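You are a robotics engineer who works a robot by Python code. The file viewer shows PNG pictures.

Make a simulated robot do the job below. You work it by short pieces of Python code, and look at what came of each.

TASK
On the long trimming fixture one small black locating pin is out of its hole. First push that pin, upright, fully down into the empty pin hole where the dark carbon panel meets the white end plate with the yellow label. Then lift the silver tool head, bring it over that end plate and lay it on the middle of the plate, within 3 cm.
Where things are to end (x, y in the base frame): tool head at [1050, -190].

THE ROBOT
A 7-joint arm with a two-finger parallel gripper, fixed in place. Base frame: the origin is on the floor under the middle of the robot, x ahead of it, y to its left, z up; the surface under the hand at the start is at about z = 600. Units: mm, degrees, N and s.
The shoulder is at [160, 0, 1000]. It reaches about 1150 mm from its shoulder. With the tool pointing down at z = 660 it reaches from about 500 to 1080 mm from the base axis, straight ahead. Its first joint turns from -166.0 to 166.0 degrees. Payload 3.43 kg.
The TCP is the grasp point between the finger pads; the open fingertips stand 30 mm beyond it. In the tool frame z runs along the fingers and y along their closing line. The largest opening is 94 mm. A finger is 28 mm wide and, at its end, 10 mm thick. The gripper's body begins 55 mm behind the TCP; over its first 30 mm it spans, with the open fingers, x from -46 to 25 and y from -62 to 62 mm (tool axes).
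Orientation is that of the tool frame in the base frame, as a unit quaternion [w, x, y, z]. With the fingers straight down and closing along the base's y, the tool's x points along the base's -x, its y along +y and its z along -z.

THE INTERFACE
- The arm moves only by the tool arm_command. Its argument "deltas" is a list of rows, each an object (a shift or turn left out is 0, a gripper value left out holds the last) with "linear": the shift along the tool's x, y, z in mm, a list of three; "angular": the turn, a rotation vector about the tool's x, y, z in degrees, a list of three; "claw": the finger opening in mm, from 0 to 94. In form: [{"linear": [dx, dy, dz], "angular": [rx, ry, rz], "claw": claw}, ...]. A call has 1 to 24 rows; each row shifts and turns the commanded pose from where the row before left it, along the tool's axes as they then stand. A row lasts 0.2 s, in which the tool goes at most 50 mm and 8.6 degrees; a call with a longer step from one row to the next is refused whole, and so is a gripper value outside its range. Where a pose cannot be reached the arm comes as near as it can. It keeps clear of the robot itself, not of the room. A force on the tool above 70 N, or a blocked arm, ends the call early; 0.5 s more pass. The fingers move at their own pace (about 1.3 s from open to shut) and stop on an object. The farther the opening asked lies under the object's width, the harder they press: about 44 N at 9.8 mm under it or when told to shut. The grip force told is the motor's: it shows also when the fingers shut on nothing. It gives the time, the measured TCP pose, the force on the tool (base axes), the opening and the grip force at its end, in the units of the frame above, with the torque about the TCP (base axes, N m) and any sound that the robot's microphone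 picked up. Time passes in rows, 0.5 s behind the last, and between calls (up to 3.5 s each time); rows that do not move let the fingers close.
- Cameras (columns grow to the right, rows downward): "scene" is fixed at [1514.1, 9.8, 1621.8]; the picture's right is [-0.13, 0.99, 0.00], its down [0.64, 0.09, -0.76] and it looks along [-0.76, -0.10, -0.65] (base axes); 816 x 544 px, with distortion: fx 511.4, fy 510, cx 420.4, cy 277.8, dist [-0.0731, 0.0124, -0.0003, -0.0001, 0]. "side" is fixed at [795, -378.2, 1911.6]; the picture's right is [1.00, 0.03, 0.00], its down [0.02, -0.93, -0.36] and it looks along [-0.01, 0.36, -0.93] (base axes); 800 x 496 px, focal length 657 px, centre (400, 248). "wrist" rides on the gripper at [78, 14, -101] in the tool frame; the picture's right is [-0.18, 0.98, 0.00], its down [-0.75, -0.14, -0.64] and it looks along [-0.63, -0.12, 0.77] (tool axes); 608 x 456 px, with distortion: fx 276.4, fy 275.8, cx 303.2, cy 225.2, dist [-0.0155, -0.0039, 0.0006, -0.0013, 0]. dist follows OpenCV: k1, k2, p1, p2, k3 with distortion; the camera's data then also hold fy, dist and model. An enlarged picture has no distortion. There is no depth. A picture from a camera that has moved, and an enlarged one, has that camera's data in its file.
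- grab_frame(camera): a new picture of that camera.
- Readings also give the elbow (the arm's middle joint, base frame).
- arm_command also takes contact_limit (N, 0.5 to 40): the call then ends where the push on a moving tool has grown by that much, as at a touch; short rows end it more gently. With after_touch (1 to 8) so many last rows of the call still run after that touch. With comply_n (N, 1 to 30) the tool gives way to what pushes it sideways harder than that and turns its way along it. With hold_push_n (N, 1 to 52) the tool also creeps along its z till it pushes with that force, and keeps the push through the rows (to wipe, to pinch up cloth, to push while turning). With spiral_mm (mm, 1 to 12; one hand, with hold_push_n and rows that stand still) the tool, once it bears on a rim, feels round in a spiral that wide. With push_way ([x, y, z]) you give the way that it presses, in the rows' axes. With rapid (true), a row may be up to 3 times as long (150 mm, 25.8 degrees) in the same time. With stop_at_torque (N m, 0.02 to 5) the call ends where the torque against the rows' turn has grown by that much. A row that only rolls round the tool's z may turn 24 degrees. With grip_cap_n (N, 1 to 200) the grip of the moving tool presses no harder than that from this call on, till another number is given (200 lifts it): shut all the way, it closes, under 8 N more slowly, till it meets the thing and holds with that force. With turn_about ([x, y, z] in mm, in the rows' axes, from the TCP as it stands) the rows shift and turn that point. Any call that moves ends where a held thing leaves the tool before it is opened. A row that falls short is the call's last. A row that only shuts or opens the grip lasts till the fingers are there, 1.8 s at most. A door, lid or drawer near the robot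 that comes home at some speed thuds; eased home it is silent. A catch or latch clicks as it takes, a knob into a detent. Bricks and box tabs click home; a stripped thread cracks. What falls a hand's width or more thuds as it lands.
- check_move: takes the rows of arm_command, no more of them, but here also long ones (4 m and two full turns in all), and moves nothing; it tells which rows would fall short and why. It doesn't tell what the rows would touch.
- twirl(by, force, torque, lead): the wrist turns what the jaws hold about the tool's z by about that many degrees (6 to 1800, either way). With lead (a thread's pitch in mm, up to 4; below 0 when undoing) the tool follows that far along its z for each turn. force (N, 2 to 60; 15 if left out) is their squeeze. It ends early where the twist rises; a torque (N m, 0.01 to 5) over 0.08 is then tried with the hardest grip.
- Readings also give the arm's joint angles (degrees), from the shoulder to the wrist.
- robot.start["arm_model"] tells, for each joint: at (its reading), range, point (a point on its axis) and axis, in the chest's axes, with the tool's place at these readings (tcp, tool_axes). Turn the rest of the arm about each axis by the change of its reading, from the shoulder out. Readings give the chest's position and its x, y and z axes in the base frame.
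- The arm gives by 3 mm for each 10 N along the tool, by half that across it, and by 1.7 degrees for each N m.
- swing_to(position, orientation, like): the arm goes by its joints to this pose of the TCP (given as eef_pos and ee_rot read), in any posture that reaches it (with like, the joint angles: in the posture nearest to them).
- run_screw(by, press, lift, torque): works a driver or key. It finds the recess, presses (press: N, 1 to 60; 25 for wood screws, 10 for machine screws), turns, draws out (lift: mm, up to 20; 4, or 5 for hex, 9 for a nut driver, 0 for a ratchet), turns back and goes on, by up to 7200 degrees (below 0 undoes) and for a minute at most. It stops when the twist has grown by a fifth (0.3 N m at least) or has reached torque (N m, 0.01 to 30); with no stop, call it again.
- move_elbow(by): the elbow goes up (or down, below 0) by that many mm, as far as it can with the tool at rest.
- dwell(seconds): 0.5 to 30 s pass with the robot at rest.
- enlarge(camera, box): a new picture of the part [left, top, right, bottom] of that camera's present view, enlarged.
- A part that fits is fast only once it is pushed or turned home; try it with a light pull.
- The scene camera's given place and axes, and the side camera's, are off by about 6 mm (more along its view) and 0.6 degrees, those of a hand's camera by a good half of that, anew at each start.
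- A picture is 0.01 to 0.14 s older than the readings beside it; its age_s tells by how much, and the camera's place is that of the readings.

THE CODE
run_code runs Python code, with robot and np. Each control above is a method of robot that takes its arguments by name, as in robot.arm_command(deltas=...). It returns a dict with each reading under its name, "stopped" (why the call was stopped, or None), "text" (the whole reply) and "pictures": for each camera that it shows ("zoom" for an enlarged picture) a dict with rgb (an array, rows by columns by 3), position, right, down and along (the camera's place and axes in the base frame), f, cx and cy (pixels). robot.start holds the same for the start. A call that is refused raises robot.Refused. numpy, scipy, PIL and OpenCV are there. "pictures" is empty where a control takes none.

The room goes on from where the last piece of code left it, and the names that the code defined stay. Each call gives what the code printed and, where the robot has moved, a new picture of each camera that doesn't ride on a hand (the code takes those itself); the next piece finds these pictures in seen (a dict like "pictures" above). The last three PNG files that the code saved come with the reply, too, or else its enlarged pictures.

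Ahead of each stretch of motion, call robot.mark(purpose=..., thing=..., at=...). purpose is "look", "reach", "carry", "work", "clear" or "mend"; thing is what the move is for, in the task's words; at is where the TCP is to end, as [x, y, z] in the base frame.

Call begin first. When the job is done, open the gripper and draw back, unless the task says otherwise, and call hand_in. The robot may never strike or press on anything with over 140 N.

Request:
begin()

```text
The code runs in /workdir/runs/start0.
time_s: 0.0
eef_pos: [471.0, -86.2, 1277.3]
ee_rot: [0.0, 0.0, 1.0, 0.0]
force: [-0.1, -0.5, 0.1]
ft_torque: [-0.01, 0.01, -0.03]
finger_gap: 93.9
finger_force: 0.0
joint angles: [4.1, -19.2, -7.9, 114.6, -2.6, 84.5, -11.2]
elbow: [36.0, 0.9, 1484.8]
chest position: [160.8, -0.2, 998.3]
chest axes: [[1.0, -0.0004, -0.0003], [0.0004, 1.0, 0.0], [0.0003, 0.0, 1.0]]
at 0 s; pictures: scene, side
```

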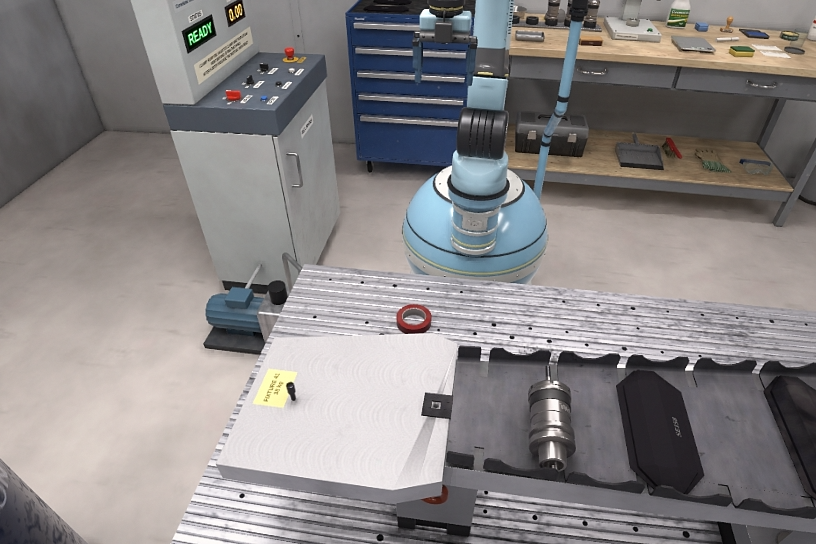

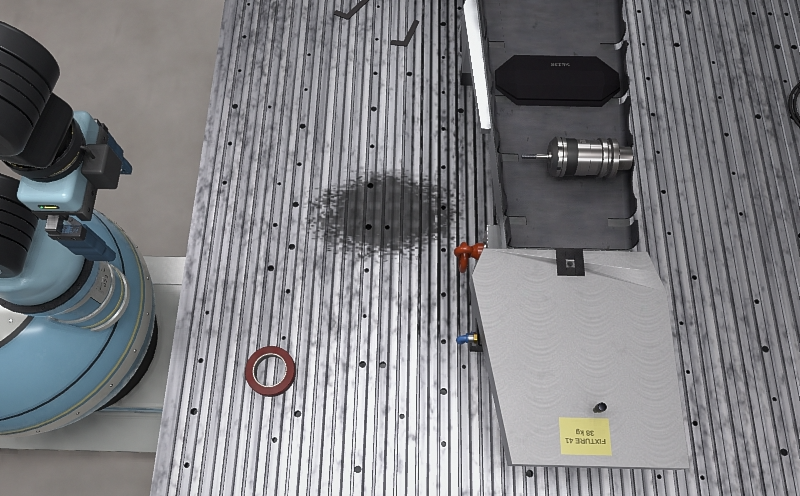

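```python
import numpy as np, cv2
from PIL import Image
print(robot.start.keys())
print(robot.start['arm_model'])
for k,v in robot.start['pictures'].items():
    print(k,{a:b for a,b in v.items() if a!='rgb'})
Z={}
def zoom(cam,box,name):
    r=robot.enlarge(camera=cam,box=box)
    p=r['pictures']['zoom']; Z[name]=p
    Image.fromarray(p['rgb']).save(name+'.png')
    print(name,p['rgb'].shape,{a:b for a,b in p.items() if a!='rgb'})
    return p
zoom('scene',[250,355,340,425],'sc_pin')
zoom('scene',[395,370,485,440],'sc_hole')
zoom('scene',[480,350,630,490],'sc_tool')
```

```text
dict_keys(['stopped', 'text', 'time_s', 'eef_pos', 'ee_rot', 'force', 'ft_torque', 'finger_gap', 'finger_force', 'joint angles', 'elbow', 'chest position', 'chest axes', 'pictures', 'arm_model'])
{'at': [4.09, -19.21, -7.87, 114.56, -2.59, 84.48, -11.25], 'range': [[-164.0, 164.0], [-84.0, 118.0], [-147.0, 147.0], [2.0, 147.0], [-164.0, 164.0], [-115.0, 115.0], [-172.0, 172.0]], 'point': [[-0.3, 0.0, -158.5], [-0.3, 0.0, 1.5], [-49.4, 3.5, 142.6], [-124.4, 3.0, 485.9], [17.2, -27.2, 515.0], [310.5, -85.7, 486.2], [310.5, -85.7, 416.2]], 'axis': [[0.0003, 0.0, -1.0], [0.0713, 0.9975, 0.0], [-0.3285, 0.0234, 0.9442], [0.1995, 0.9789, 0.0451], [0.9762, -0.1945, -0.0957], [0.1954, 0.9807, 0.0001], [0.0004, 0.0, -1.0]], 'slides': [False, False, False, False, False, False, False], 'tcp': [310.6, -85.7, 281.2], 'tool_axes': [[-1.0, 0.0003, -0.0004], [0.0003, 1.0, 0.0], [0.0004, 0.0, -1.0]]}
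scene {'position': array([1514.1,    9.8, 1621.8]), 'right': array([-0.1323,  0.9912,  0.    ]), 'down': array([ 0.6413,  0.0856, -0.7625]), 'along': array([-0.7558, -0.1009, -0.647 ]), 'f': 511.4, 'cx': 420.4, 'cy': 277.8, 'fy': 510.0, 'dist': array([-0.0731,  0.0124, -0.0003, -0.0001,  0.    ]), 'model': 'radial', 'age_s': 0.044}
wrist {'position': array([ 394.3,  -72.7, 1378.2]), 'right': array([0.1858, 0.9826, 0.0012]), 'down': array([ 0.7541, -0.1434,  0.641 ]), 'along': array([ 0.63  , -0.1183, -0.7676]), 'f': 276.4, 'cx': 303.2, 'cy': 225.2, 'fy': 275.8, 'dist': array([-0.0155, -0.0039,  0.0006, -0.0013,  0.    ]), 'model': 'radial', 'age_s': 0.022}
side {'position': array([ 795. , -378.2, 1911.6]), 'right': array([0.9997, 0.025 , 0.    ]), 'down': array([ 0.0233, -0.9308, -0.3648]), 'along': array([-0.0091,  0.3647, -0.9311]), 'f': 656.9, 'cx': 400.0, 'cy': 248.0, 'age_s': 0.041}
sc_pin (542, 816, 3) {'position': array([1514.1,    9.8, 1621.8]), 'right': array([-0.1323,  0.9912,  0.    ]), 'down': array([ 0.6413,  0.0856, -0.7625]), 'along': array([-0.7558, -0.1009, -0.647 ]), 'f': 3843.0, 'cx': 1360.5, 'cy': -583.7, 'age_s': 0.044}
sc_hole (542, 816, 3) {'position': array([1514.1,    9.8, 1621.8]), 'right': array([-0.1323,  0.9912,  0.    ]), 'down': array([ 0.6413,  0.0856, -0.7625]), 'along': array([-0.7558, -0.1009, -0.647 ]), 'f': 3885.8, 'cx': 257.5, 'cy': -704.8, 'age_s': 0.044}
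sc_tool (542, 816, 3) {'position': array([1514.1,    9.8, 1621.8]), 'right': array([-0.1323,  0.9912,  0.    ]), 'down': array([ 0.6413,  0.0856, -0.7625]), 'along': array([-0.7558, -0.1009, -0.647 ]), 'f': 1901.7, 'cx': -103.0, 'cy': -269.9, 'age_s': 0.044}
at 0 s; pictures: sc_pin.png, sc_hole.png, sc_tool.png
```

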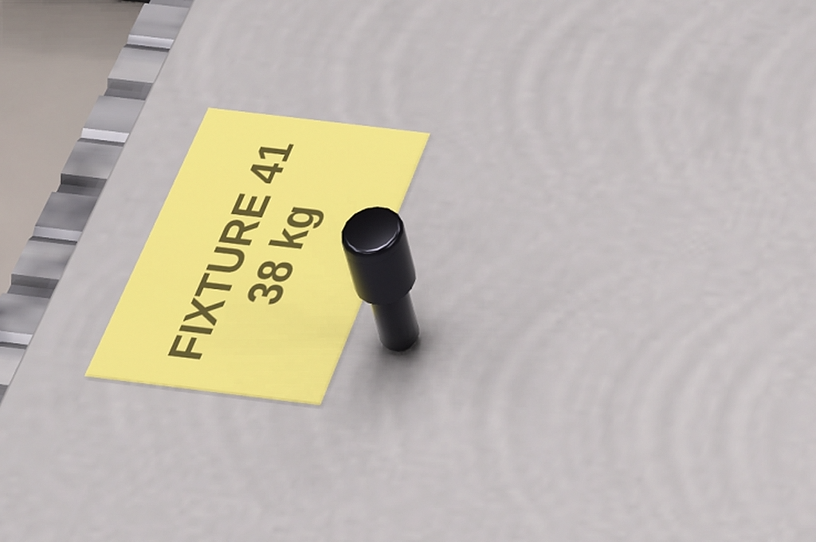

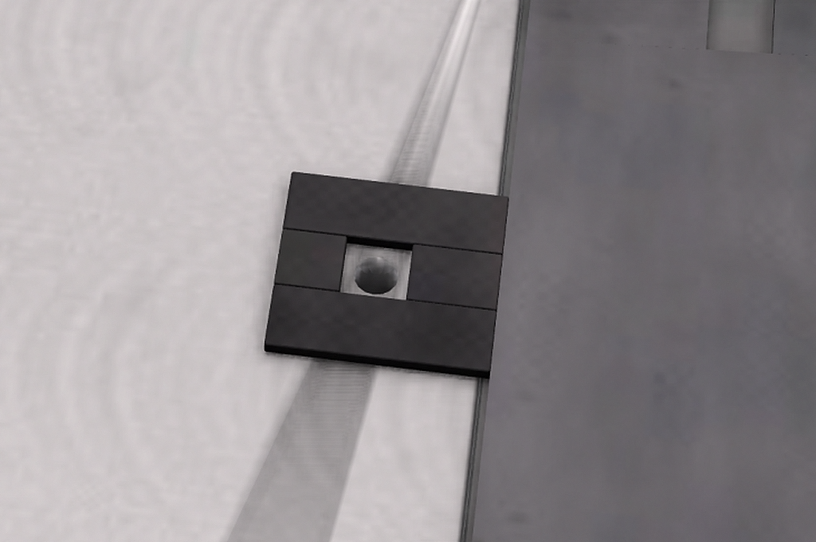

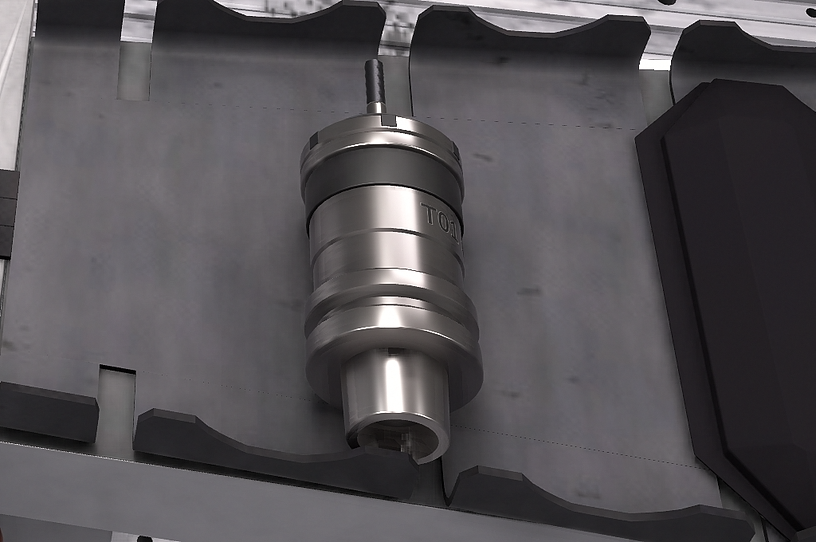

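```python
zoom('side',[555,375,645,445],'sd_pin')
zoom('side',[525,228,615,298],'sd_hole')
zoom('side',[500,105,660,215],'sd_tool')
```

```text
sd_pin (496, 800, 3) {'position': array([ 795. , -378.2, 1911.6]), 'right': array([0.9997, 0.025 , 0.    ]), 'down': array([ 0.0233, -0.9308, -0.3648]), 'along': array([-0.0091,  0.3647, -0.9311]), 'f': 4654.7, 'cx': -1017.1, 'cy': -899.9, 'age_s': 0.041}
sd_hole (496, 800, 3) {'position': array([ 795. , -378.2, 1911.6]), 'right': array([0.9997, 0.025 , 0.    ]), 'down': array([ 0.0233, -0.9308, -0.3648]), 'along': array([-0.0091,  0.3647, -0.9311]), 'f': 4654.7, 'cx': -804.6, 'cy': 141.7, 'age_s': 0.041}
sd_tool (496, 800, 3) {'position': array([ 795. , -378.2, 1911.6]), 'right': array([0.9997, 0.025 , 0.    ]), 'down': array([ 0.0233, -0.9308, -0.3648]), 'along': array([-0.0091,  0.3647, -0.9311]), 'f': 2962.1, 'cx': -411.6, 'cy': 644.8, 'age_s': 0.041}
at 0 s; pictures: sd_pin.png, sd_hole.png, sd_tool.png
```

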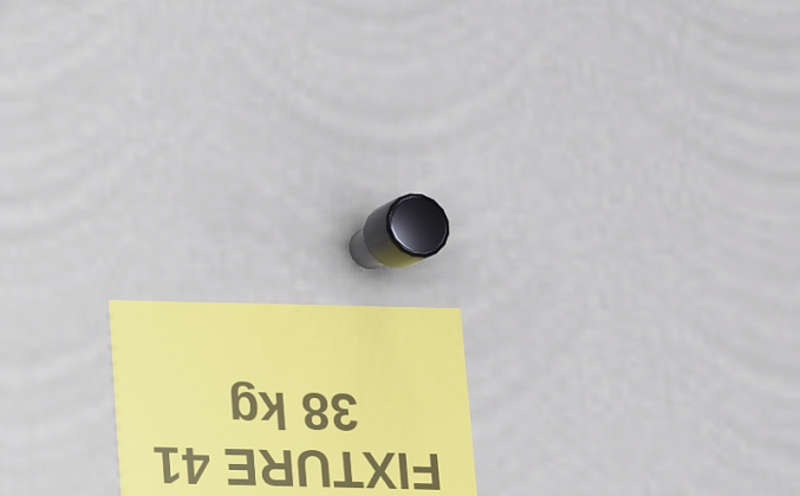

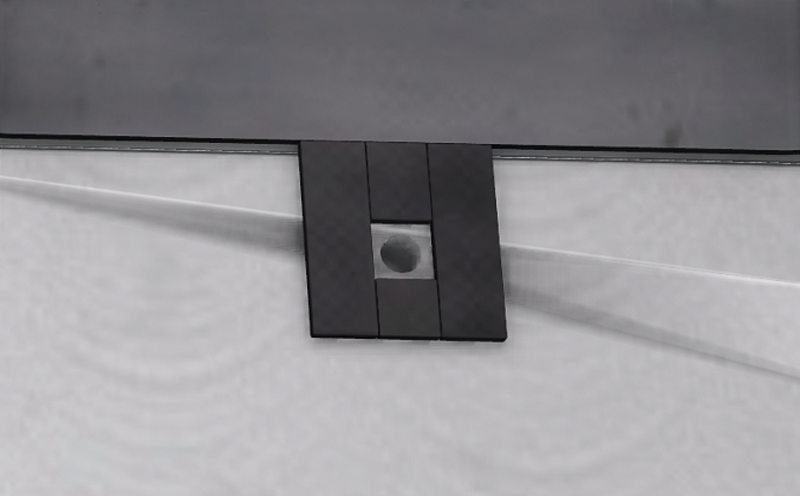

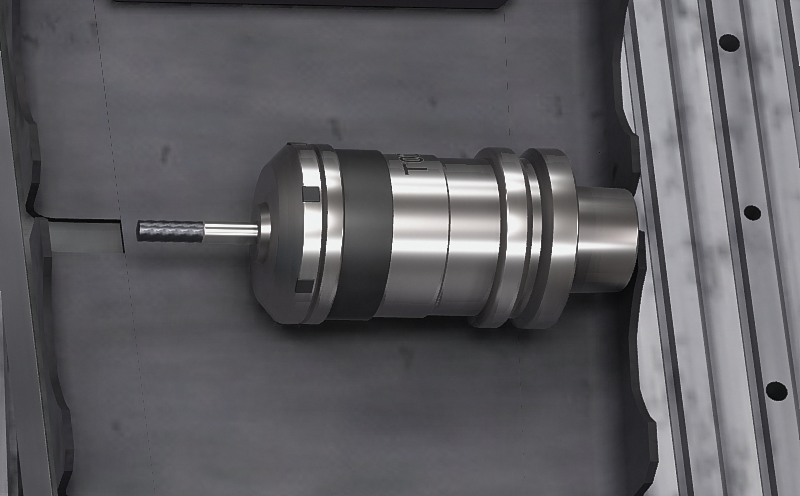

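```python
def ray(p,u,v):
    if 'dist' in p and p.get('dist') is not None:
        K=np.array([[p['f'],0,p['cx']],[0,p.get('fy',p['f']),p['cy']],[0,0,1.]])
        x,y=cv2.undistortPoints(np.array([[[u,v]]],float),K,np.array(p['dist'],float))[0,0]
    else:
        x=(u-p['cx'])/p['f']; y=(v-p['cy'])/p['f']
    d=np.array(p['along'])+x*np.array(p['right'])+y*np.array(p['down'])
    return np.array(p['position'],float), d/np.linalg.norm(d)
def tri(*obs):
    A=np.zeros((3,3));b=np.zeros(3);R=[]
    for p,u,v in obs:
        o,d=ray(p,u,v);M=np.eye(3)-np.outer(d,d);A+=M;b+=M@o;R.append((o,M))
    X=np.linalg.solve(A,b)
    return np.round(X,1),[round(float(np.linalg.norm(M@(X-o))),1) for o,M in R]
def onz(p,u,v,z):
    o,d=ray(p,u,v);return np.round(o+d*(z-o[2])/d[2],1)
def proj(p,X):
    q=np.array(X,float)-p['position'];x=q@p['right'];y=q@p['down'];z=q@p['along']
    x/=z;y/=z
    if 'dist' in p:
        k1,k2,p1,p2,k3=p['dist'];r2=x*x+y*y;c=1+k1*r2+k2*r2*r2+k3*r2**3
        x,y=x*c+2*p1*x*y+p2*(r2+2*x*x),y*c+p1*(r2+2*y*y)+2*p2*x*y
    return np.round([p['cx']+p['f']*x,p['cy']+p.get('fy',p['f'])*y],1)
print('pin top',tri((Z['sc_pin'],372,230),(Z['sd_pin'],418,225)))
print('pin bot',tri((Z['sc_pin'],400,336),(Z['sd_pin'],369,249)))
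print('label a',tri((Z['sc_pin'],430,133),(Z['sd_pin'],109,300)))
print('label b',tri((Z['sc_pin'],321,404),(Z['sd_pin'],461,308)))
print('hole',tri((Z['sc_hole'],376,275),(Z['sd_hole'],400,253)))
for n,a,b in [('blk1',(292,172),(310,335)),('blk2',(265,344),(506,338)),('blk3',(508,197),(300,141)),('blk4',(490,370),(492,145)),
  ('sq1',(346,236),(374,279)),('sq2',(413,243),(371,220)),('sq3',(408,300),(431,222)),('sq4',(341,293),(435,280))]:
    print(n,tri((Z['sc_hole'],*a),(Z['sd_hole'],*b)))
print('tip',tri((Z['sc_tool'],374,63),(Z['sd_tool'],138,231)))
print('tip2',tri((Z['sc_tool'],376,106),(Z['sd_tool'],204,231)))
print('back',tri((Z['sc_tool'],398,440),(Z['sd_tool'],628,240)))
S=robot.start['pictures']
for n,a,b in [('c1',(217,464),(688,467)),('c2',(273,338),(511,464)),('c3',(443,481),(645,252)),('c4',(459,343),(484,249))]:
    print(n,tri((S['scene'],*a),(S['side'],*b)))
Image.fromarray(S['wrist']['rgb']).save('w0.png')
zoom('scene',[200,315,490,520],'sc_plate')
zoom('side',[440,230,720,480],'sd_plate')
```

```text
pin top (array([1066.5, -247.5, 1004.6]), [0.6, 0.6])
pin bot (array([1066.6, -247.4,  970.2]), [0.6, 0.6])
label a (array([1014.6, -258.4,  969.6]), [0.4, 0.4])
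label b (array([1084.1, -258.3,  969.3]), [0.6, 0.6])
hole (array([1046.8,  -28. ,  966.6]), [0.6, 0.6])
blk1 (array([1025.6,  -47.8,  968.7]), [0.5, 0.5])
blk2 (array([1067.5,  -47.7,  969. ]), [0.7, 0.7])
blk3 (array([1026.1,   -3.3,  969. ]), [0.5, 0.5])
blk4 (array([1067.8,   -3.3,  969.2]), [0.6, 0.6])
sq1 (array([1040.1,  -34.9,  969.1]), [0.6, 0.6])
sq2 (array([1040.2,  -21.4,  969.4]), [0.5, 0.5])
sq3 (array([1053.4,  -21.1,  968.5]), [0.4, 0.4])
sq4 (array([1053.3,  -34.5,  968.4]), [0.5, 0.5])
tip (array([974.4, 139.5, 999.3]), [0.1, 0.1])
tip2 (array([997.5, 139.3, 999.9]), [0.3, 0.3])
back (array([1145.5,  139. ,  999.7]), [0.9, 0.9])
c1 (array([1188. , -320.7,  966.7]), [1.4, 1.4])
c2 (array([ 946.1, -323.4,  969.2]), [1.8, 1.8])
c3 (array([1165.7,   -4.4,  961.8]), [1.1, 1.1])
c4 (array([914.7,  -5. , 967.7]), [1.9, 1.9])
sc_plate (542, 816, 3) {'position': array([1514.1,    9.8, 1621.8]), 'right': array([-0.1323,  0.9912,  0.    ]), 'down': array([ 0.6413,  0.0856, -0.7625]), 'along': array([-0.7558, -0.1009, -0.647 ]), 'f': 1301.1, 'cx': 606.7, 'cy': -95.2, 'age_s': 0.044}
sd_plate (496, 800, 3) {'position': array([ 795. , -378.2, 1911.6]), 'right': array([0.9997, 0.025 , 0.    ]), 'down': array([ 0.0233, -0.9308, -0.3648]), 'along': array([-0.0091,  0.3647, -0.9311]), 'f': 1303.3, 'cx': 42.9, 'cy': 35.7, 'age_s': 0.041}
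at 0 s; pictures: w0.png, sc_plate.png, sd_plate.png
```

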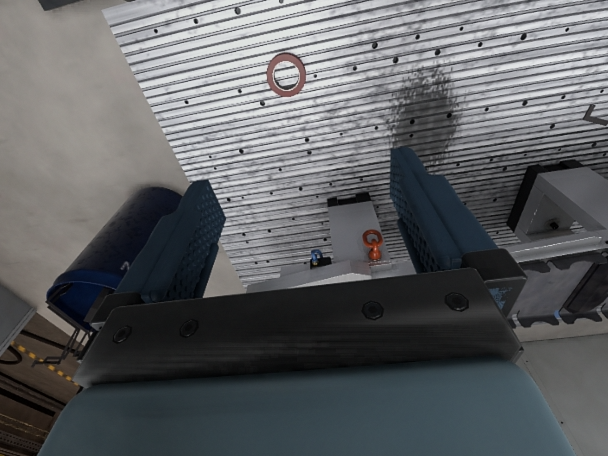

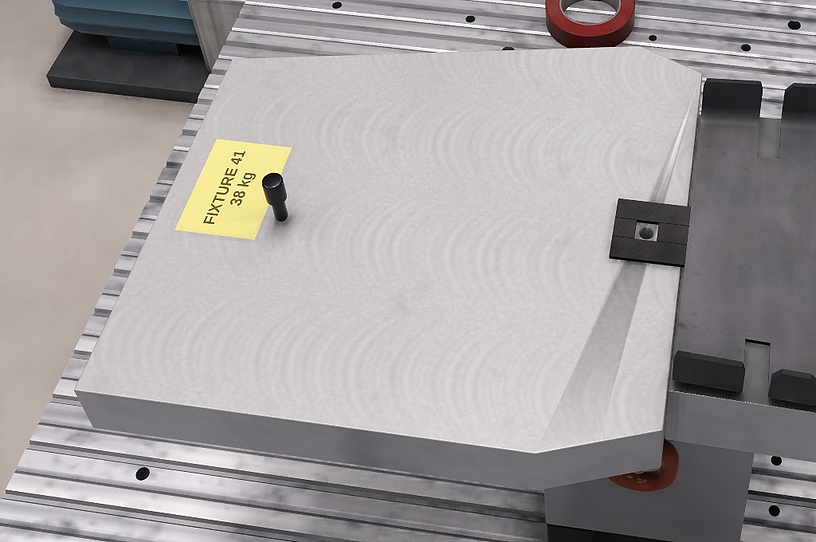

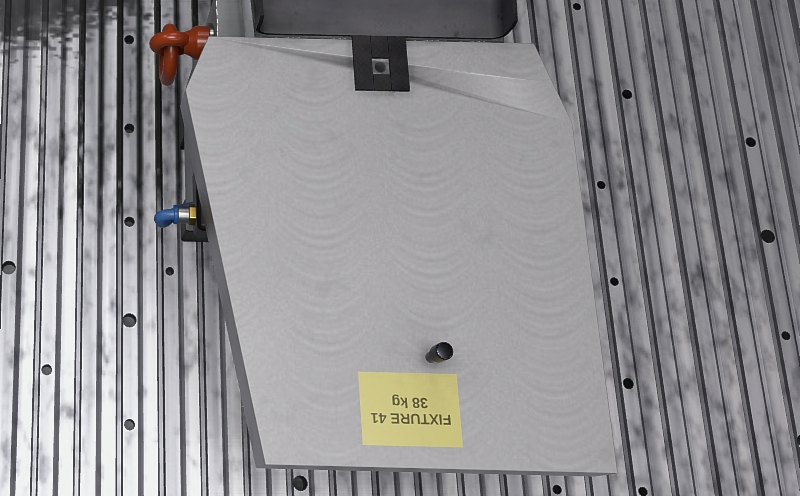

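```python
from scipy.spatial.transform import Rotation as Rot
zoom('scene',[390,0,510,100],'sc_grip')
zoom('side',[10,110,170,280],'sd_grip')
def q2R(q): return Rot.from_quat([q[1],q[2],q[3],q[0]]).as_matrix()
def R2q(R):
    q=Rot.from_matrix(R).as_quat();return [q[3],q[0],q[1],q[2]]
R0=q2R([0,0,1,0])
def ori(tilt,yaw):
    return Rot.from_euler('z',yaw,degrees=True).as_matrix()@Rot.from_euler('y',-tilt,degrees=True).as_matrix()@R0
print(ori(20,0))
def row(p0,Ra,p1,Rb,claw=None):
    d={'linear':[float(x) for x in Ra.T@(np.array(p1,float)-np.array(p0,float))],'angular':[float(x) for x in Rot.from_matrix(Ra.T@Rb).as_rotvec(degrees=True)]}
    if claw is not None:d['claw']=float(claw)
    return d
p0=np.array(robot.start['eef_pos'])
for t in [0,10,15,20,25]:
    for nm,P in [('pin',[1060,-247,1020]),('pinup',[1050,-247,1070]),('hole',[1040,-28,1040]),('tool',[1075,139,1005]),('toolup',[1075,139,1100])]:
        r=robot.check_move(deltas=[row(p0,R0,P,ori(t,0))])
        print(t,nm,r['text'][:400])
```

```text
sc_grip (542, 816, 3) {'position': array([1514.1,    9.8, 1621.8]), 'right': array([-0.1323,  0.9912,  0.    ]), 'down': array([ 0.6413,  0.0856, -0.7625]), 'along': array([-0.7558, -0.1009, -0.647 ]), 'f': 2630.6, 'cx': 251.7, 'cy': 1466.8, 'age_s': 0.044}
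sd_grip (496, 800, 3) {'position': array([ 795. , -378.2, 1911.6]), 'right': array([0.9997, 0.025 , 0.    ]), 'down': array([ 0.0233, -0.9308, -0.3648]), 'along': array([-0.0091,  0.3647, -0.9311]), 'f': 1916.6, 'cx': 1167.1, 'cy': 402.6, 'age_s': 0.041}
[[-0.93969262  0.          0.34202014]
 [ 0.          1.          0.        ]
 [-0.34202014  0.         -0.93969262]]
0 pin would fall short: row 1 (row 1: the arm is stretched; short by 19.0 mm and 0.0 degrees; no clear posture reaches the last pose from here; it does with the tool turned by [0.0, -30.0, 0.0] degrees about the base axes)
0 pinup would fall short: row 1 (row 1: the arm is stretched; short by 25.0 mm and 0.0 degrees; no clear posture reaches the last pose from here; it does with the tool turned by [0.0, -30.0, 0.0] degrees about the base axes)
0 hole every row is in reach
0 tool would fall short: row 1 (row 1: the arm is stretched; short by 7.0 mm and 0.0 degrees; no clear posture reaches the last pose from here; it does with the tool turned by [21.0, -21.0, 0.0] degrees about the base axes)
0 toolup would fall short: row 1 (row 1: the arm is stretched; short by 38.0 mm and 0.0 degrees; no clear posture reaches the last pose from here; it does with the tool turned by [0.0, -30.0, 0.0] degrees about the base axes)
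10 pin every row is in reach
10 pinup every row is in reach
10 hole every row is in reach
10 tool every row is in reach
10 toolup every row is in reach
15 pin every row is in reach
15 pinup every row is in reach
15 hole every row is in reach
15 tool every row is in reach
15 toolup every row is in reach
20 pin every row is in reach
20 pinup every row is in reach
20 hole every row is in reach
20 tool every row is in reach
20 toolup every row is in reach
25 pin every row is in reach
25 pinup every row is in reach
25 hole every row is in reach
25 tool every row is in reach
25 toolup every row is in reach
at 0 s; pictures: scene, side, sc_grip.png, sd_grip.png
```

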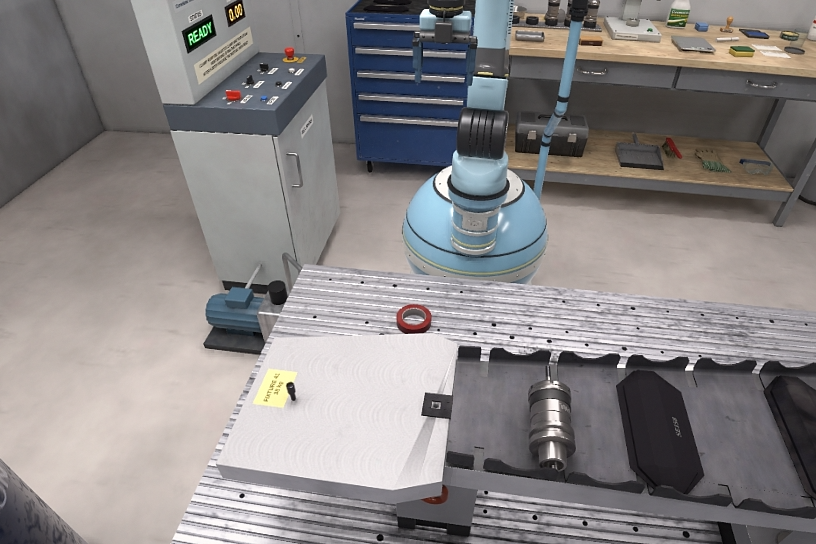

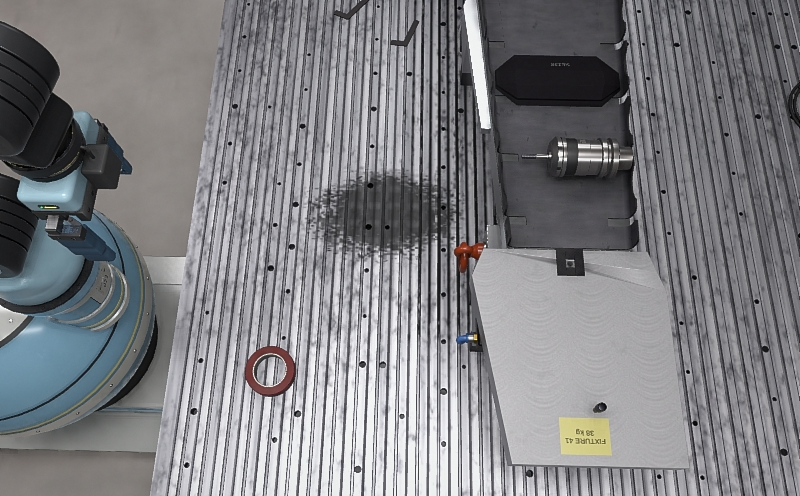

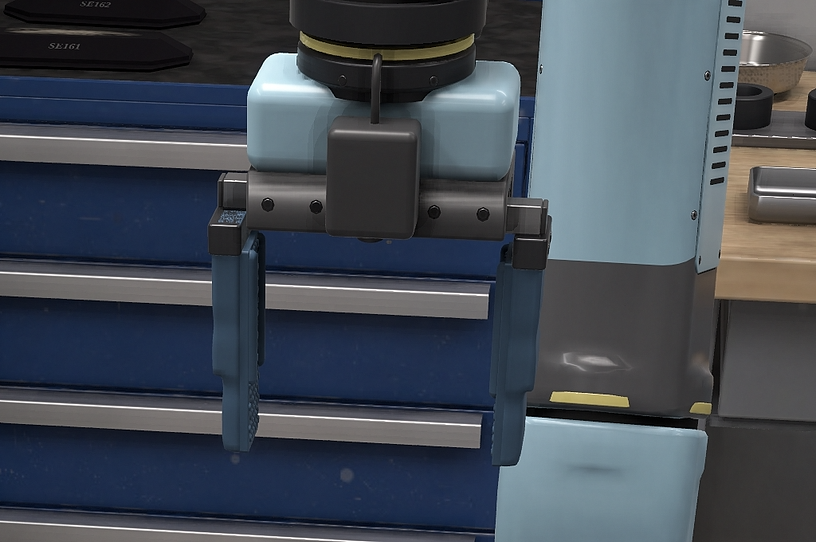

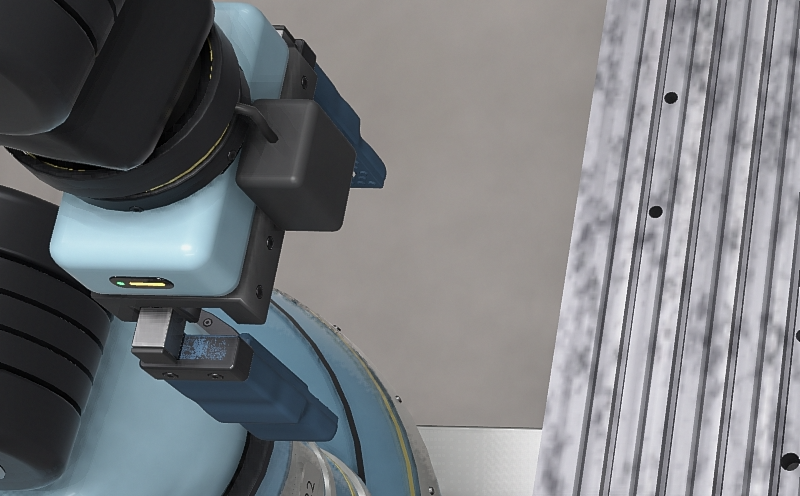

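```python
zoom('wrist',[150,130,480,320],'w_f')
zoom('scene',[272,375,312,408],'sc_pin2')
zoom('scene',[420,390,456,420],'sc_hole2')
```

```text
w_f (454, 608, 3) {'position': array([ 394.3,  -72.7, 1378.2]), 'right': array([0.1858, 0.9826, 0.0012]), 'down': array([ 0.7541, -0.1434,  0.641 ]), 'along': array([ 0.63  , -0.1183, -0.7676]), 'f': 504.6, 'cx': 281.0, 'cy': 227.7, 'age_s': 0.022}
sc_pin2 (542, 816, 3) {'position': array([1514.1,    9.8, 1621.8]), 'right': array([-0.1323,  0.9912,  0.    ]), 'down': array([ 0.6413,  0.0856, -0.7625]), 'along': array([-0.7558, -0.1009, -0.647 ]), 'f': 7396.7, 'cx': 2281.5, 'cy': -1393.0, 'age_s': 0.044}
sc_hole2 (542, 816, 3) {'position': array([1514.1,    9.8, 1621.8]), 'right': array([-0.1323,  0.9912,  0.    ]), 'down': array([ 0.6413,  0.0856, -0.7625]), 'along': array([-0.7558, -0.1009, -0.647 ]), 'f': 7396.7, 'cx': 152.3, 'cy': -1583.7, 'age_s': 0.044}
at 0 s; pictures: w_f.png, sc_pin2.png, sc_hole2.png
```

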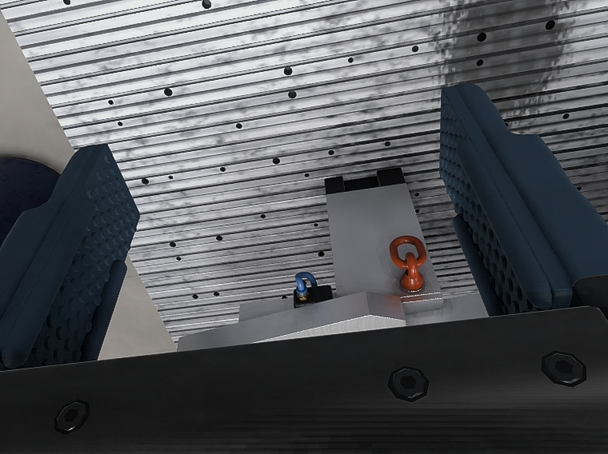

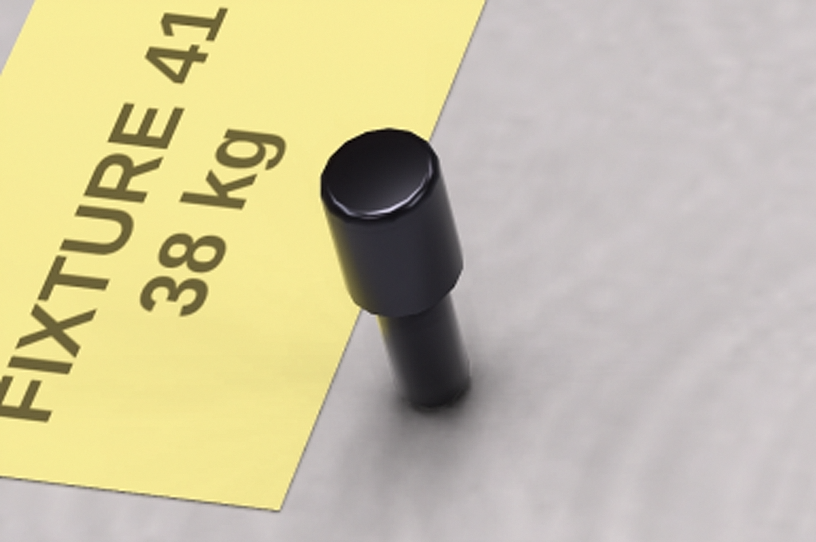

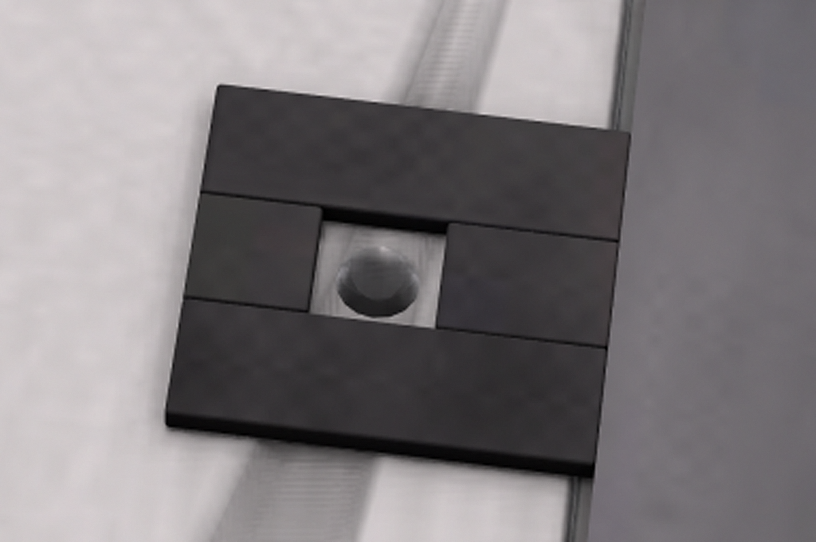

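```python
st=robot.start
def tool_pt(p,u,v,ytool,pos,R):
    o,d=ray(p,u,v);o=R.T@(o-pos);d=R.T@d
    return np.round(o+d*(ytool-o[1])/d[1],1)
Rs=q2R(st['ee_rot']);ps=np.array(st['eef_pos'])
for u,v,y in [(107,144,-47),(140,215,-47),(125,262,-47),(442,87,47),(440,172,47),(456,215,47),(552,305,47)]:
    print(u,v,tool_pt(Z['w_f'],u,v,y,ps,Rs))
for x in (-8,8):
  for y in (-47,-57,47,57):
    X=ps+Rs@np.array([x,y,30.])
    print(x,y,X,proj(Z['sc_grip'],X),proj(Z['sd_grip'],X),proj(Z['w_f'],X))
print(st['text'])
```

```text
107 144 [ 15.2 -47.   21.2]
140 215 [-10.2 -47.   21. ]
125 262 [-10.7 -47.    0.6]
442 87 [ 8.5 47.  33.8]
440 172 [-21.2  47.   34.6]
456 215 [-23.4  47.   15.2]
552 305 [  3.6  47.  -43.1]
-8 -47 [ 479.  -133.2 1247.3] [239.6 478.2] [331.8 421.3] [143.5 192.1]
-8 -57 [ 479.  -143.2 1247.3] [214.5 477. ] [326.8 446.6] [113.9 196.8]
-8 47 [ 479.   -39.2 1247.3] [477.5 489.6] [376.2 195.3] [444.3 144.1]
-8 57 [ 479.   -29.2 1247.3] [503.1 490.9] [380.7 172.5] [478.9 138.5]
8 -47 [ 463.  -133.2 1247.3] [245.  463.9] [288.8 420.3] [124.4 149.4]
8 -57 [ 463.  -143.2 1247.3] [220.2 462.7] [283.6 445.6] [ 93.  154.7]
8 47 [ 463.   -39.2 1247.3] [480.2 475.1] [335.3 194.4] [445.3  94.5]
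8 57 [ 463.   -29.2 1247.3] [505.5 476.3] [339.9 171.6] [482.5  88.1]
time_s: 0.0
eef_pos: [471.0, -86.2, 1277.3]
ee_rot: [0.0, 0.0, 1.0, 0.0]
force: [-0.1, -0.5, 0.1]
ft_torque: [-0.01, 0.01, -0.03]
finger_gap: 93.9
finger_force: 0.0
joint angles: [4.1, -19.2, -7.9, 114.6, -2.6, 84.5, -11.2]
elbow: [36.0, 0.9, 1484.8]
chest position: [160.8, -0.2, 998.3]
chest axes: [[1.0, -0.0004, -0.0003], [0.0004, 1.0, 0.0], [0.0003, 0.0, 1.0]]
at 0 s; pictures: none, as the robot has not moved
```

```python
from scipy.spatial.transform import Slerp
LOG=[]
state={'p':np.array(st['eef_pos'],float),'R':q2R(st['ee_rot'])}
def upd(r):
    state['p']=np.array(r['eef_pos'],float);state['R']=q2R(r['ee_rot']);state['r']=r;LOG.append(r);return r
def show(r):
    print({k:r.get(k) for k in ['time_s','eef_pos','ee_rot','force','ft_torque','finger_gap','finger_force','joint angles','stopped']})
def bez(ctrl,t):
    P=[np.array(c,float) for c in ctrl]
    while len(P)>1:P=[(1-t)*a+t*b for a,b in zip(P[:-1],P[1:])]
    return P[0]
def mkrows(ctrl,R1,n,claw=None,p0=None,Ra=None,rot_end=1.0,ease=True):
    p0=state['p'] if p0 is None else p0;Ra=state['R'] if Ra is None else Ra
    ts=np.linspace(0,1,400);pts=np.array([bez([p0]+list(ctrl),t) for t in ts])
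    s=np.r_[0,np.cumsum(np.linalg.norm(np.diff(pts,axis=0),axis=1))];s=s/max(s[-1],1e-9)
    u=np.linspace(0,1,n+1)
    if ease:
        v=np.minimum(1,np.minimum((np.arange(n)+.7)/3.,(n-np.arange(n)-.3)/4.));u=np.r_[0,np.cumsum(v)]/v.sum()
    sl=Slerp([0,1],Rot.from_matrix([Ra,R1]))
    P=[np.array([np.interp(x,s,pts[:,k]) for k in range(3)]) for x in u]
    RR=[sl(min(1,x/rot_end)).as_matrix() for x in u]
    return [row(P[i],RR[i],P[i+1],RR[i+1],claw) for i in range(n)]
Rg=ori(12,0)
def tcp_of(T,R): return np.array(T,float)-30*R[:,2]
goal=tcp_of([1066,-247,1045],Rg)
rows=mkrows([[900,-220,1230],goal],Rg,20,claw=40,rot_end=0.9)
print(goal,max(np.linalg.norm(r['linear']) for r in rows))
c=robot.check_move(deltas=rows);print(c['text'])
if 'every row' in c['text']:
    robot.mark(purpose='reach',thing='black locating pin',at=[float(x) for x in tcp_of([1066,-247,996],Rg)])
    r=upd(robot.arm_command(deltas=rows));show(r);print(r['pictures'].keys())
    W1=robot.grab_frame(camera='wrist')['pictures']['wrist'];Image.fromarray(W1['rgb']).save('w1.png')
    ST1=dict(state)
    zoom('scene',[215,290,365,420],'sc1')
```

```text
[1059.76264928 -247.         1074.34442802] 38.68928691853453
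every row is in reach
{'time_s': 4.7, 'eef_pos': [1059.1, -245.4, 1072.3], 'ee_rot': [0.104, -0.001, 0.995, -0.001], 'force': [0.5, -0.3, -0.8], 'ft_torque': [0.0, 0.0, 0.0], 'finger_gap': 39.8, 'finger_force': 0.1, 'joint angles': [13.9, 59.9, -8.7, 27.7, 11.2, 81.2, -18.3], 'stopped': None}
dict_keys([])
sc1 (542, 816, 3) {'position': array([1514.1,    9.8, 1621.8]), 'right': array([-0.1323,  0.9912,  0.    ]), 'down': array([ 0.6413,  0.0856, -0.7625]), 'along': array([-0.7558, -0.1009, -0.647 ]), 'f': 2084.6, 'cx': 946.9, 'cy': -50.1, 'age_s': 0.045}
at 5 s; pictures: scene, side, w1.png, sc1.png
```

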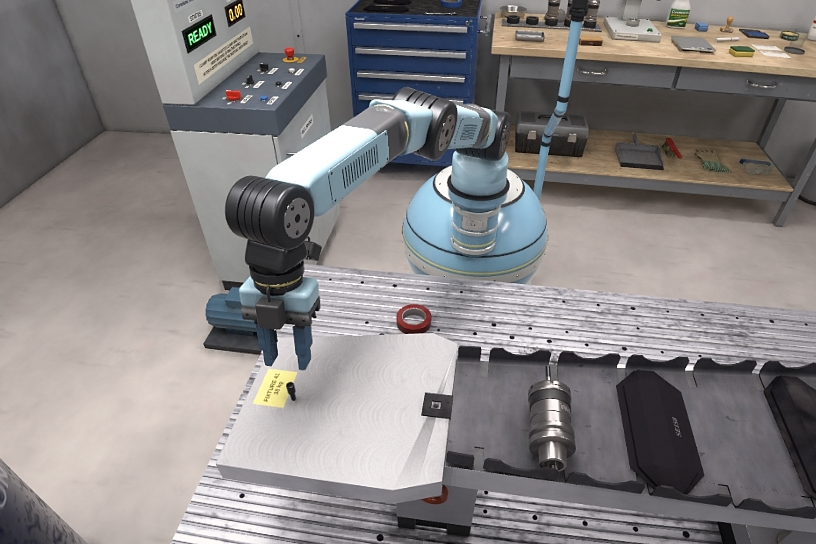

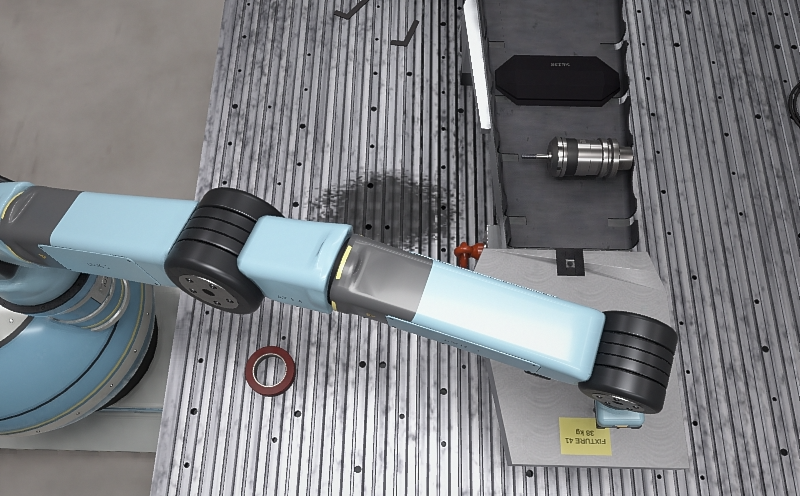

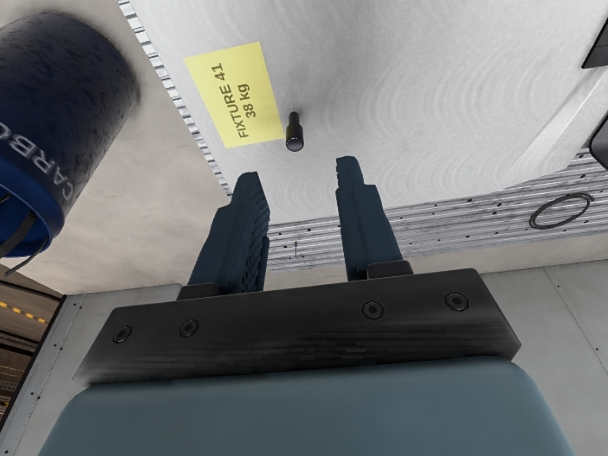

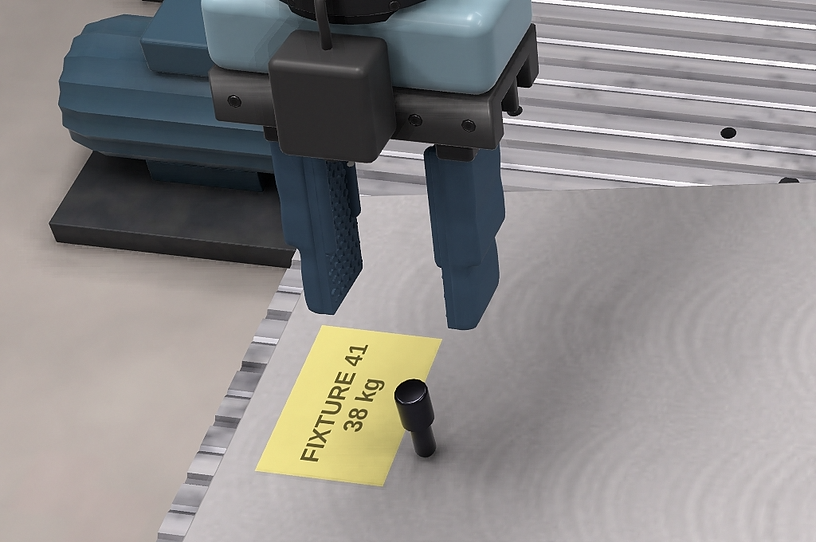

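```python
zoom('wrist',[170,30,390,215],'w1a')
zoom('scene',[250,340,330,412],'sc1b')
zoom('wrist',[480,0,608,110],'w1b')
print({a:b for a,b in W1.items() if a!='rgb'})
g=robot.grab_frame(camera='wrist');print(g['text'])
```

```text
w1a (454, 608, 3) {'position': array([ 963.8, -232.7, 1154. ]), 'right': array([0.1802, 0.983 , 0.0362]), 'down': array([ 0.6048, -0.1398,  0.784 ]), 'along': array([ 0.7757, -0.1194, -0.6197]), 'f': 667.4, 'cx': 360.1, 'cy': 479.0, 'age_s': 0.023}
sc1b (542, 816, 3) {'position': array([1514.1,    9.8, 1621.8]), 'right': array([-0.1323,  0.9912,  0.    ]), 'down': array([ 0.6413,  0.0856, -0.7625]), 'along': array([-0.7558, -0.1009, -0.647 ]), 'f': 3755.8, 'cx': 1375.1, 'cy': -459.7, 'age_s': 0.045}
w1b (454, 608, 3) {'position': array([ 963.8, -232.7, 1154. ]), 'right': array([0.1802, 0.983 , 0.0362]), 'down': array([ 0.6048, -0.1398,  0.784 ]), 'along': array([ 0.7757, -0.1194, -0.6197]), 'f': 1029.6, 'cx': -620.2, 'cy': 890.3, 'age_s': 0.023}
{'position': array([ 963.8, -232.7, 1154. ]), 'right': array([0.1802, 0.983 , 0.0362]), 'down': array([ 0.6048, -0.1398,  0.784 ]), 'along': array([ 0.7757, -0.1194, -0.6197]), 'f': 276.4, 'cx': 303.2, 'cy': 225.2, 'fy': 275.8, 'dist': array([-0.0155, -0.0039,  0.0006, -0.0013,  0.    ]), 'model': 'radial', 'age_s': 0.023}
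taken
at 5 s; pictures: w1a.png, sc1b.png, w1b.png
```

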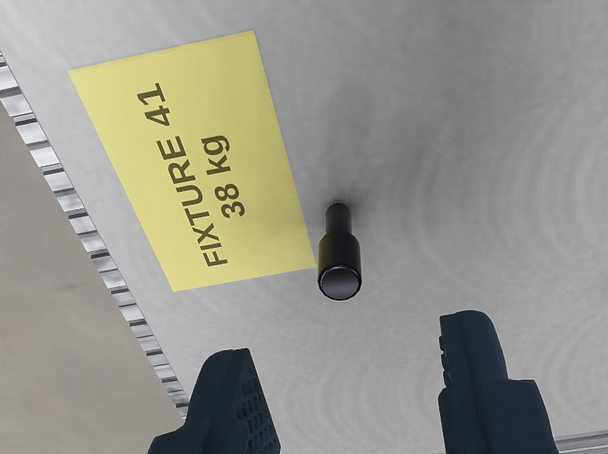

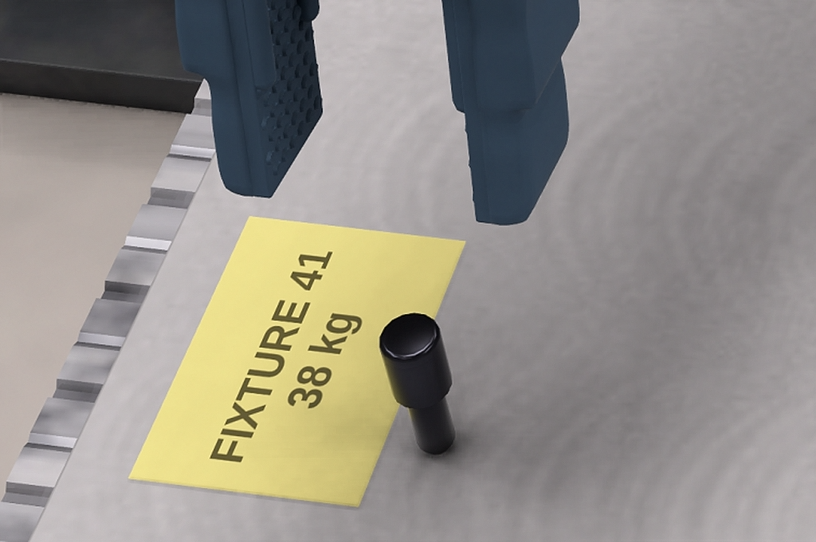

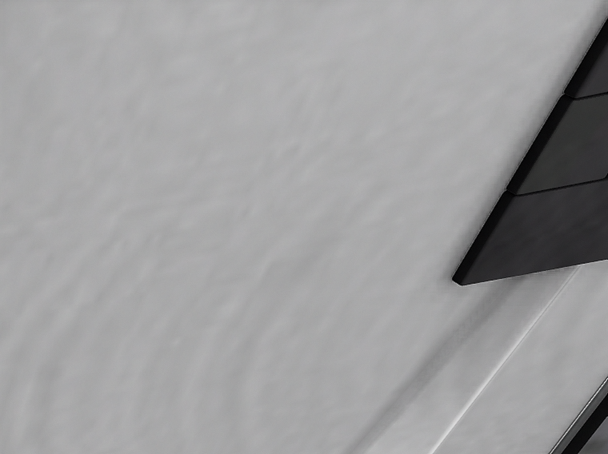

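```python
from scipy.optimize import least_squares
POSE={0:(np.array(st['eef_pos'],float),q2R(st['ee_rot']),93.9),1:(ST1['p'],ST1['R'],39.8)}
def camname(k):
    return 'scene' if k.startswith('sc') else 'side' if k.startswith('sd') else 'wrist'
ZP={'w_f':0,'w1a':1,'w1b':1,'sc_grip':0,'sd_grip':0,'sc1b':1}
OBS=[('sc_pin','pin',372,230),('sd_pin','pin',418,225),('w1a','pin',340,283),('sc1b','pin',409,337),
('sc_pin','la',430,133),('sd_pin','la',109,300),('w1a','la',253,30),('sc1b','la',466,241),
('sc_pin','lb',321,404),('sd_pin','lb',461,308),('w1a','lb',316,268),('sc1b','lb',360,507),
('sc_pin','lc',209,108),('w1a','lc',68,71),('sc1b','lc',249,216),('sd_plate','lc',362,445),
('sc_pin','ld',85,376),('w1a','ld',174,291),('sc1b','ld',129,479),('sd_plate','ld',463,447),
('sc_hole','b1',292,172),('sd_hole','b1',310,335),('sc_hole','b2',265,344),('sd_hole','b2',506,338),('w1b','b2',461,285),
('sc_hole','b3',508,197),('sd_hole','b3',300,141),('sc_hole','b4',490,370),('sd_hole','b4',492,145),
('sc_hole','hole',376,275),('sd_hole','hole',400,253),
('sc_hole','b5',274,284),('sd_hole','b5',441,337),('w1b','b5',514,195),
('sc_hole','b6',283,229),('sd_hole','b6',379,336),('w1b','b6',573,99),
('sc_tool','tip',374,63),('sd_tool','tip',138,231)]
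FOBS=[('sc1b',-1,-1,271,197),('sc1b',1,-1,322,115),('sc1b',-1,1,476,221),('w1a',1,-1,248,348),('w1a',1,1,440,316),
('w_f',1,-1,107,144),('w_f',-1,-1,140,215),('w_f',1,1,442,87),('w_f',-1,1,440,172),
('sc_grip',-1,-1,250,451),('sc_grip',-1,1,493,464),('sd_grip',-1,1,383,187),('sd_grip',-1,-1,338,418)]
def corr(p,cam,par):
    A=np.array([p['right'],p['down'],p['along']],float).T
    q=dict(p);q['position']=np.array(p['position'],float)+A@par[:3]
    B=A@Rot.from_rotvec(np.radians(par[3:6])).as_matrix()
    q['right'],q['down'],q['along']=B.T
    return q
def projf(p,X):
    q=np.array(X,float)-p['position'];z=q@p['along']
    return np.array([p['cx']+p['f']*(q@p['right'])/z,p['cy']+p['f']*(q@p['down'])/z]),z
def BA(verbose=True):
    names=sorted({o[1] for o in OBS})
    X0=np.array([tri(*[(Z[o[0]],o[2],o[3]) for o in OBS if o[1]==n])[0] for n in names])
    npz=len(POSE)
    def unpack(x):
        return {'scene':x[0:6],'side':x[6:12],'wrist':x[12:18]},x[18:20],x[20:20+3*npz].reshape(-1,3),dict(zip(names,x[20+3*npz:].reshape(-1,3)))
    def cam(k,C,dp):
        p=corr(Z[k],camname(k),C[camname(k)])
        if camname(k)=='wrist':p['position']=p['position']+dp[ZP[k]]
        return p
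    def res(x):
        C,fg,dp,P=unpack(x);r=[]
        for k,n,u,v in OBS:
            uv,z=projf(cam(k,C,dp),P[n]);r+=list((uv-[u,v])/1.5)
        for k,sx,sy,u,v in FOBS:
            pp,RR,g=POSE[ZP[k]];X=pp+dp[ZP[k]]+RR@np.array([sx*fg[0],sy*g/2,fg[1]])
            uv,z=projf(cam(k,C,dp),X);r+=list((uv-[u,v])/3.)
        for c,s in (('scene',1),('side',1),('wrist',.55)):
            r+=list(C[c][:3]/(np.array([4,4,7])*s))+list(C[c][3:]/(.45*s))
        r+=[(fg[0]-13.5)/1.5,(fg[1]-30)/.5]+list(dp.ravel()/.5)
        return np.array(r)
    x0=np.r_[np.zeros(18),14,30,np.zeros(3*npz),X0.ravel()]
    s=least_squares(res,x0);C,fg,dp,P=unpack(s.x)
    if verbose:
        print('cost',s.cost,'fg',fg,'dp',dp.round(2))
        for c in C:print(c,C[c].round(2))
        for n in P:print(n,P[n].round(1))
        r=s.fun;N=len(OBS)
        print('obs',[(o[0],o[1],(r[2*i:2*i+2]*1.5).round(1).tolist()) for i,o in enumerate(OBS) if np.abs(r[2*i:2*i+2]).max()>1.2])
        print('fobs',[(o[0],(r[2*N+2*i:2*N+2*i+2]*3).round(1).tolist()) for i,o in enumerate(FOBS)])
    return C,fg,dp,P
C,fg,dp,P=BA()
```

```text
cost 14.503580827154895 fg [13.53518903 29.83340425] dp [[ 0.16  0.09 -0.04]
 [-0.16 -0.06  0.08]]
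scene [-0.92  1.1   3.17 -0.5  -0.11 -0.31]
side [ 0.03  1.47  1.68 -0.11  0.18  0.16]
wrist [ 1.99 -2.69  0.41  0.21  0.22 -0.18]
b1 [1029.8  -49.1  961.4]
b2 [1071.8  -49.   962.1]
b3 [1030.4   -4.6  962.2]
b4 [1072.1   -4.6  962.8]
b5 [1057.8  -49.1  962.1]
b6 [1044.5  -49.1  962.2]
hole [1051.1  -29.3  959.7]
la [1018.7 -260.4  959.8]
lb [1088.4 -260.3  959.8]
lc [1018.7 -310.1  959.7]
ld [1088.1 -310.2  959.1]
pin [1070.7 -249.5  995.6]
tip [978.7 137.8 994.1]
obs []
fobs [('sc1b', [2.7, 1.0]), ('sc1b', [3.9, -2.1]), ('sc1b', [-3.8, -0.4]), ('w1a', [5.3, -0.3]), ('w1a', [-0.7, 0.4]), ('w_f', [1.1, -0.3]), ('w_f', [1.2, 0.6]), ('w_f', [-5.0, 1.1]), ('w_f', [-4.2, -0.8]), ('sc_grip', [0.9, 0.1]), ('sc_grip', [-1.9, -0.2]), ('sd_grip', [-2.0, 2.3]), ('sd_grip', [-0.2, -2.2])]
at 5 s; pictures: none, as the robot has not moved
```

```python
goal=tcp_of([1071.5,-249.5,986.8],Rg)
mid=goal+np.array([0,0,35.])
rows=mkrows([mid,goal],Rg,8,claw=28)
print(goal)
r=upd(robot.arm_command(deltas=rows));show(r)
POSE[2]=(state['p'].copy(),state['R'].copy(),r['finger_gap'])
zoom('wrist',[235,115,375,235],'w2a');ZP['w2a']=2
zoom('scene',[250,350,330,415],'sc2b');ZP['sc2b']=2
zoom('wrist',[130,30,400,240],'w2b');ZP['w2b']=2
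```

```text
[1065.26264928 -249.5        1016.14442802]
{'time_s': 7.4, 'eef_pos': [1065.7, -251.1, 1020.9], 'ee_rot': [0.103, -0.001, 0.995, -0.001], 'force': [0.4, -0.1, 0.7], 'ft_torque': [0.02, -0.02, 0.01], 'finger_gap': 28.1, 'finger_force': 0.0, 'joint angles': [13.9, 60.5, -8.4, 33.4, 11.1, 75.1, -19.2], 'stopped': None}
w2a (454, 608, 3) {'position': array([ 968.3, -237.1, 1103.5]), 'right': array([0.1782, 0.9833, 0.0346]), 'down': array([ 0.6042, -0.1372,  0.7849]), 'along': array([ 0.7767, -0.119 , -0.6186]), 'f': 1039.2, 'cx': 296.5, 'cy': 417.4, 'age_s': 0.044}
sc2b (542, 816, 3) {'position': array([1514.1,    9.8, 1621.8]), 'right': array([-0.1323,  0.9912,  0.    ]), 'down': array([ 0.6413,  0.0856, -0.7625]), 'along': array([-0.7558, -0.1009, -0.647 ]), 'f': 4147.3, 'cx': 1476.0, 'cy': -589.2, 'age_s': 0.033}
w2b (454, 608, 3) {'position': array([ 968.3, -237.1, 1103.5]), 'right': array([0.1782, 0.9833, 0.0346]), 'down': array([ 0.6042, -0.1372,  0.7849]), 'along': array([ 0.7767, -0.119 , -0.6186]), 'f': 587.0, 'cx': 386.1, 'cy': 422.8, 'age_s': 0.044}
at 7 s; pictures: scene, side, w2a.png, sc2b.png, w2b.png
```

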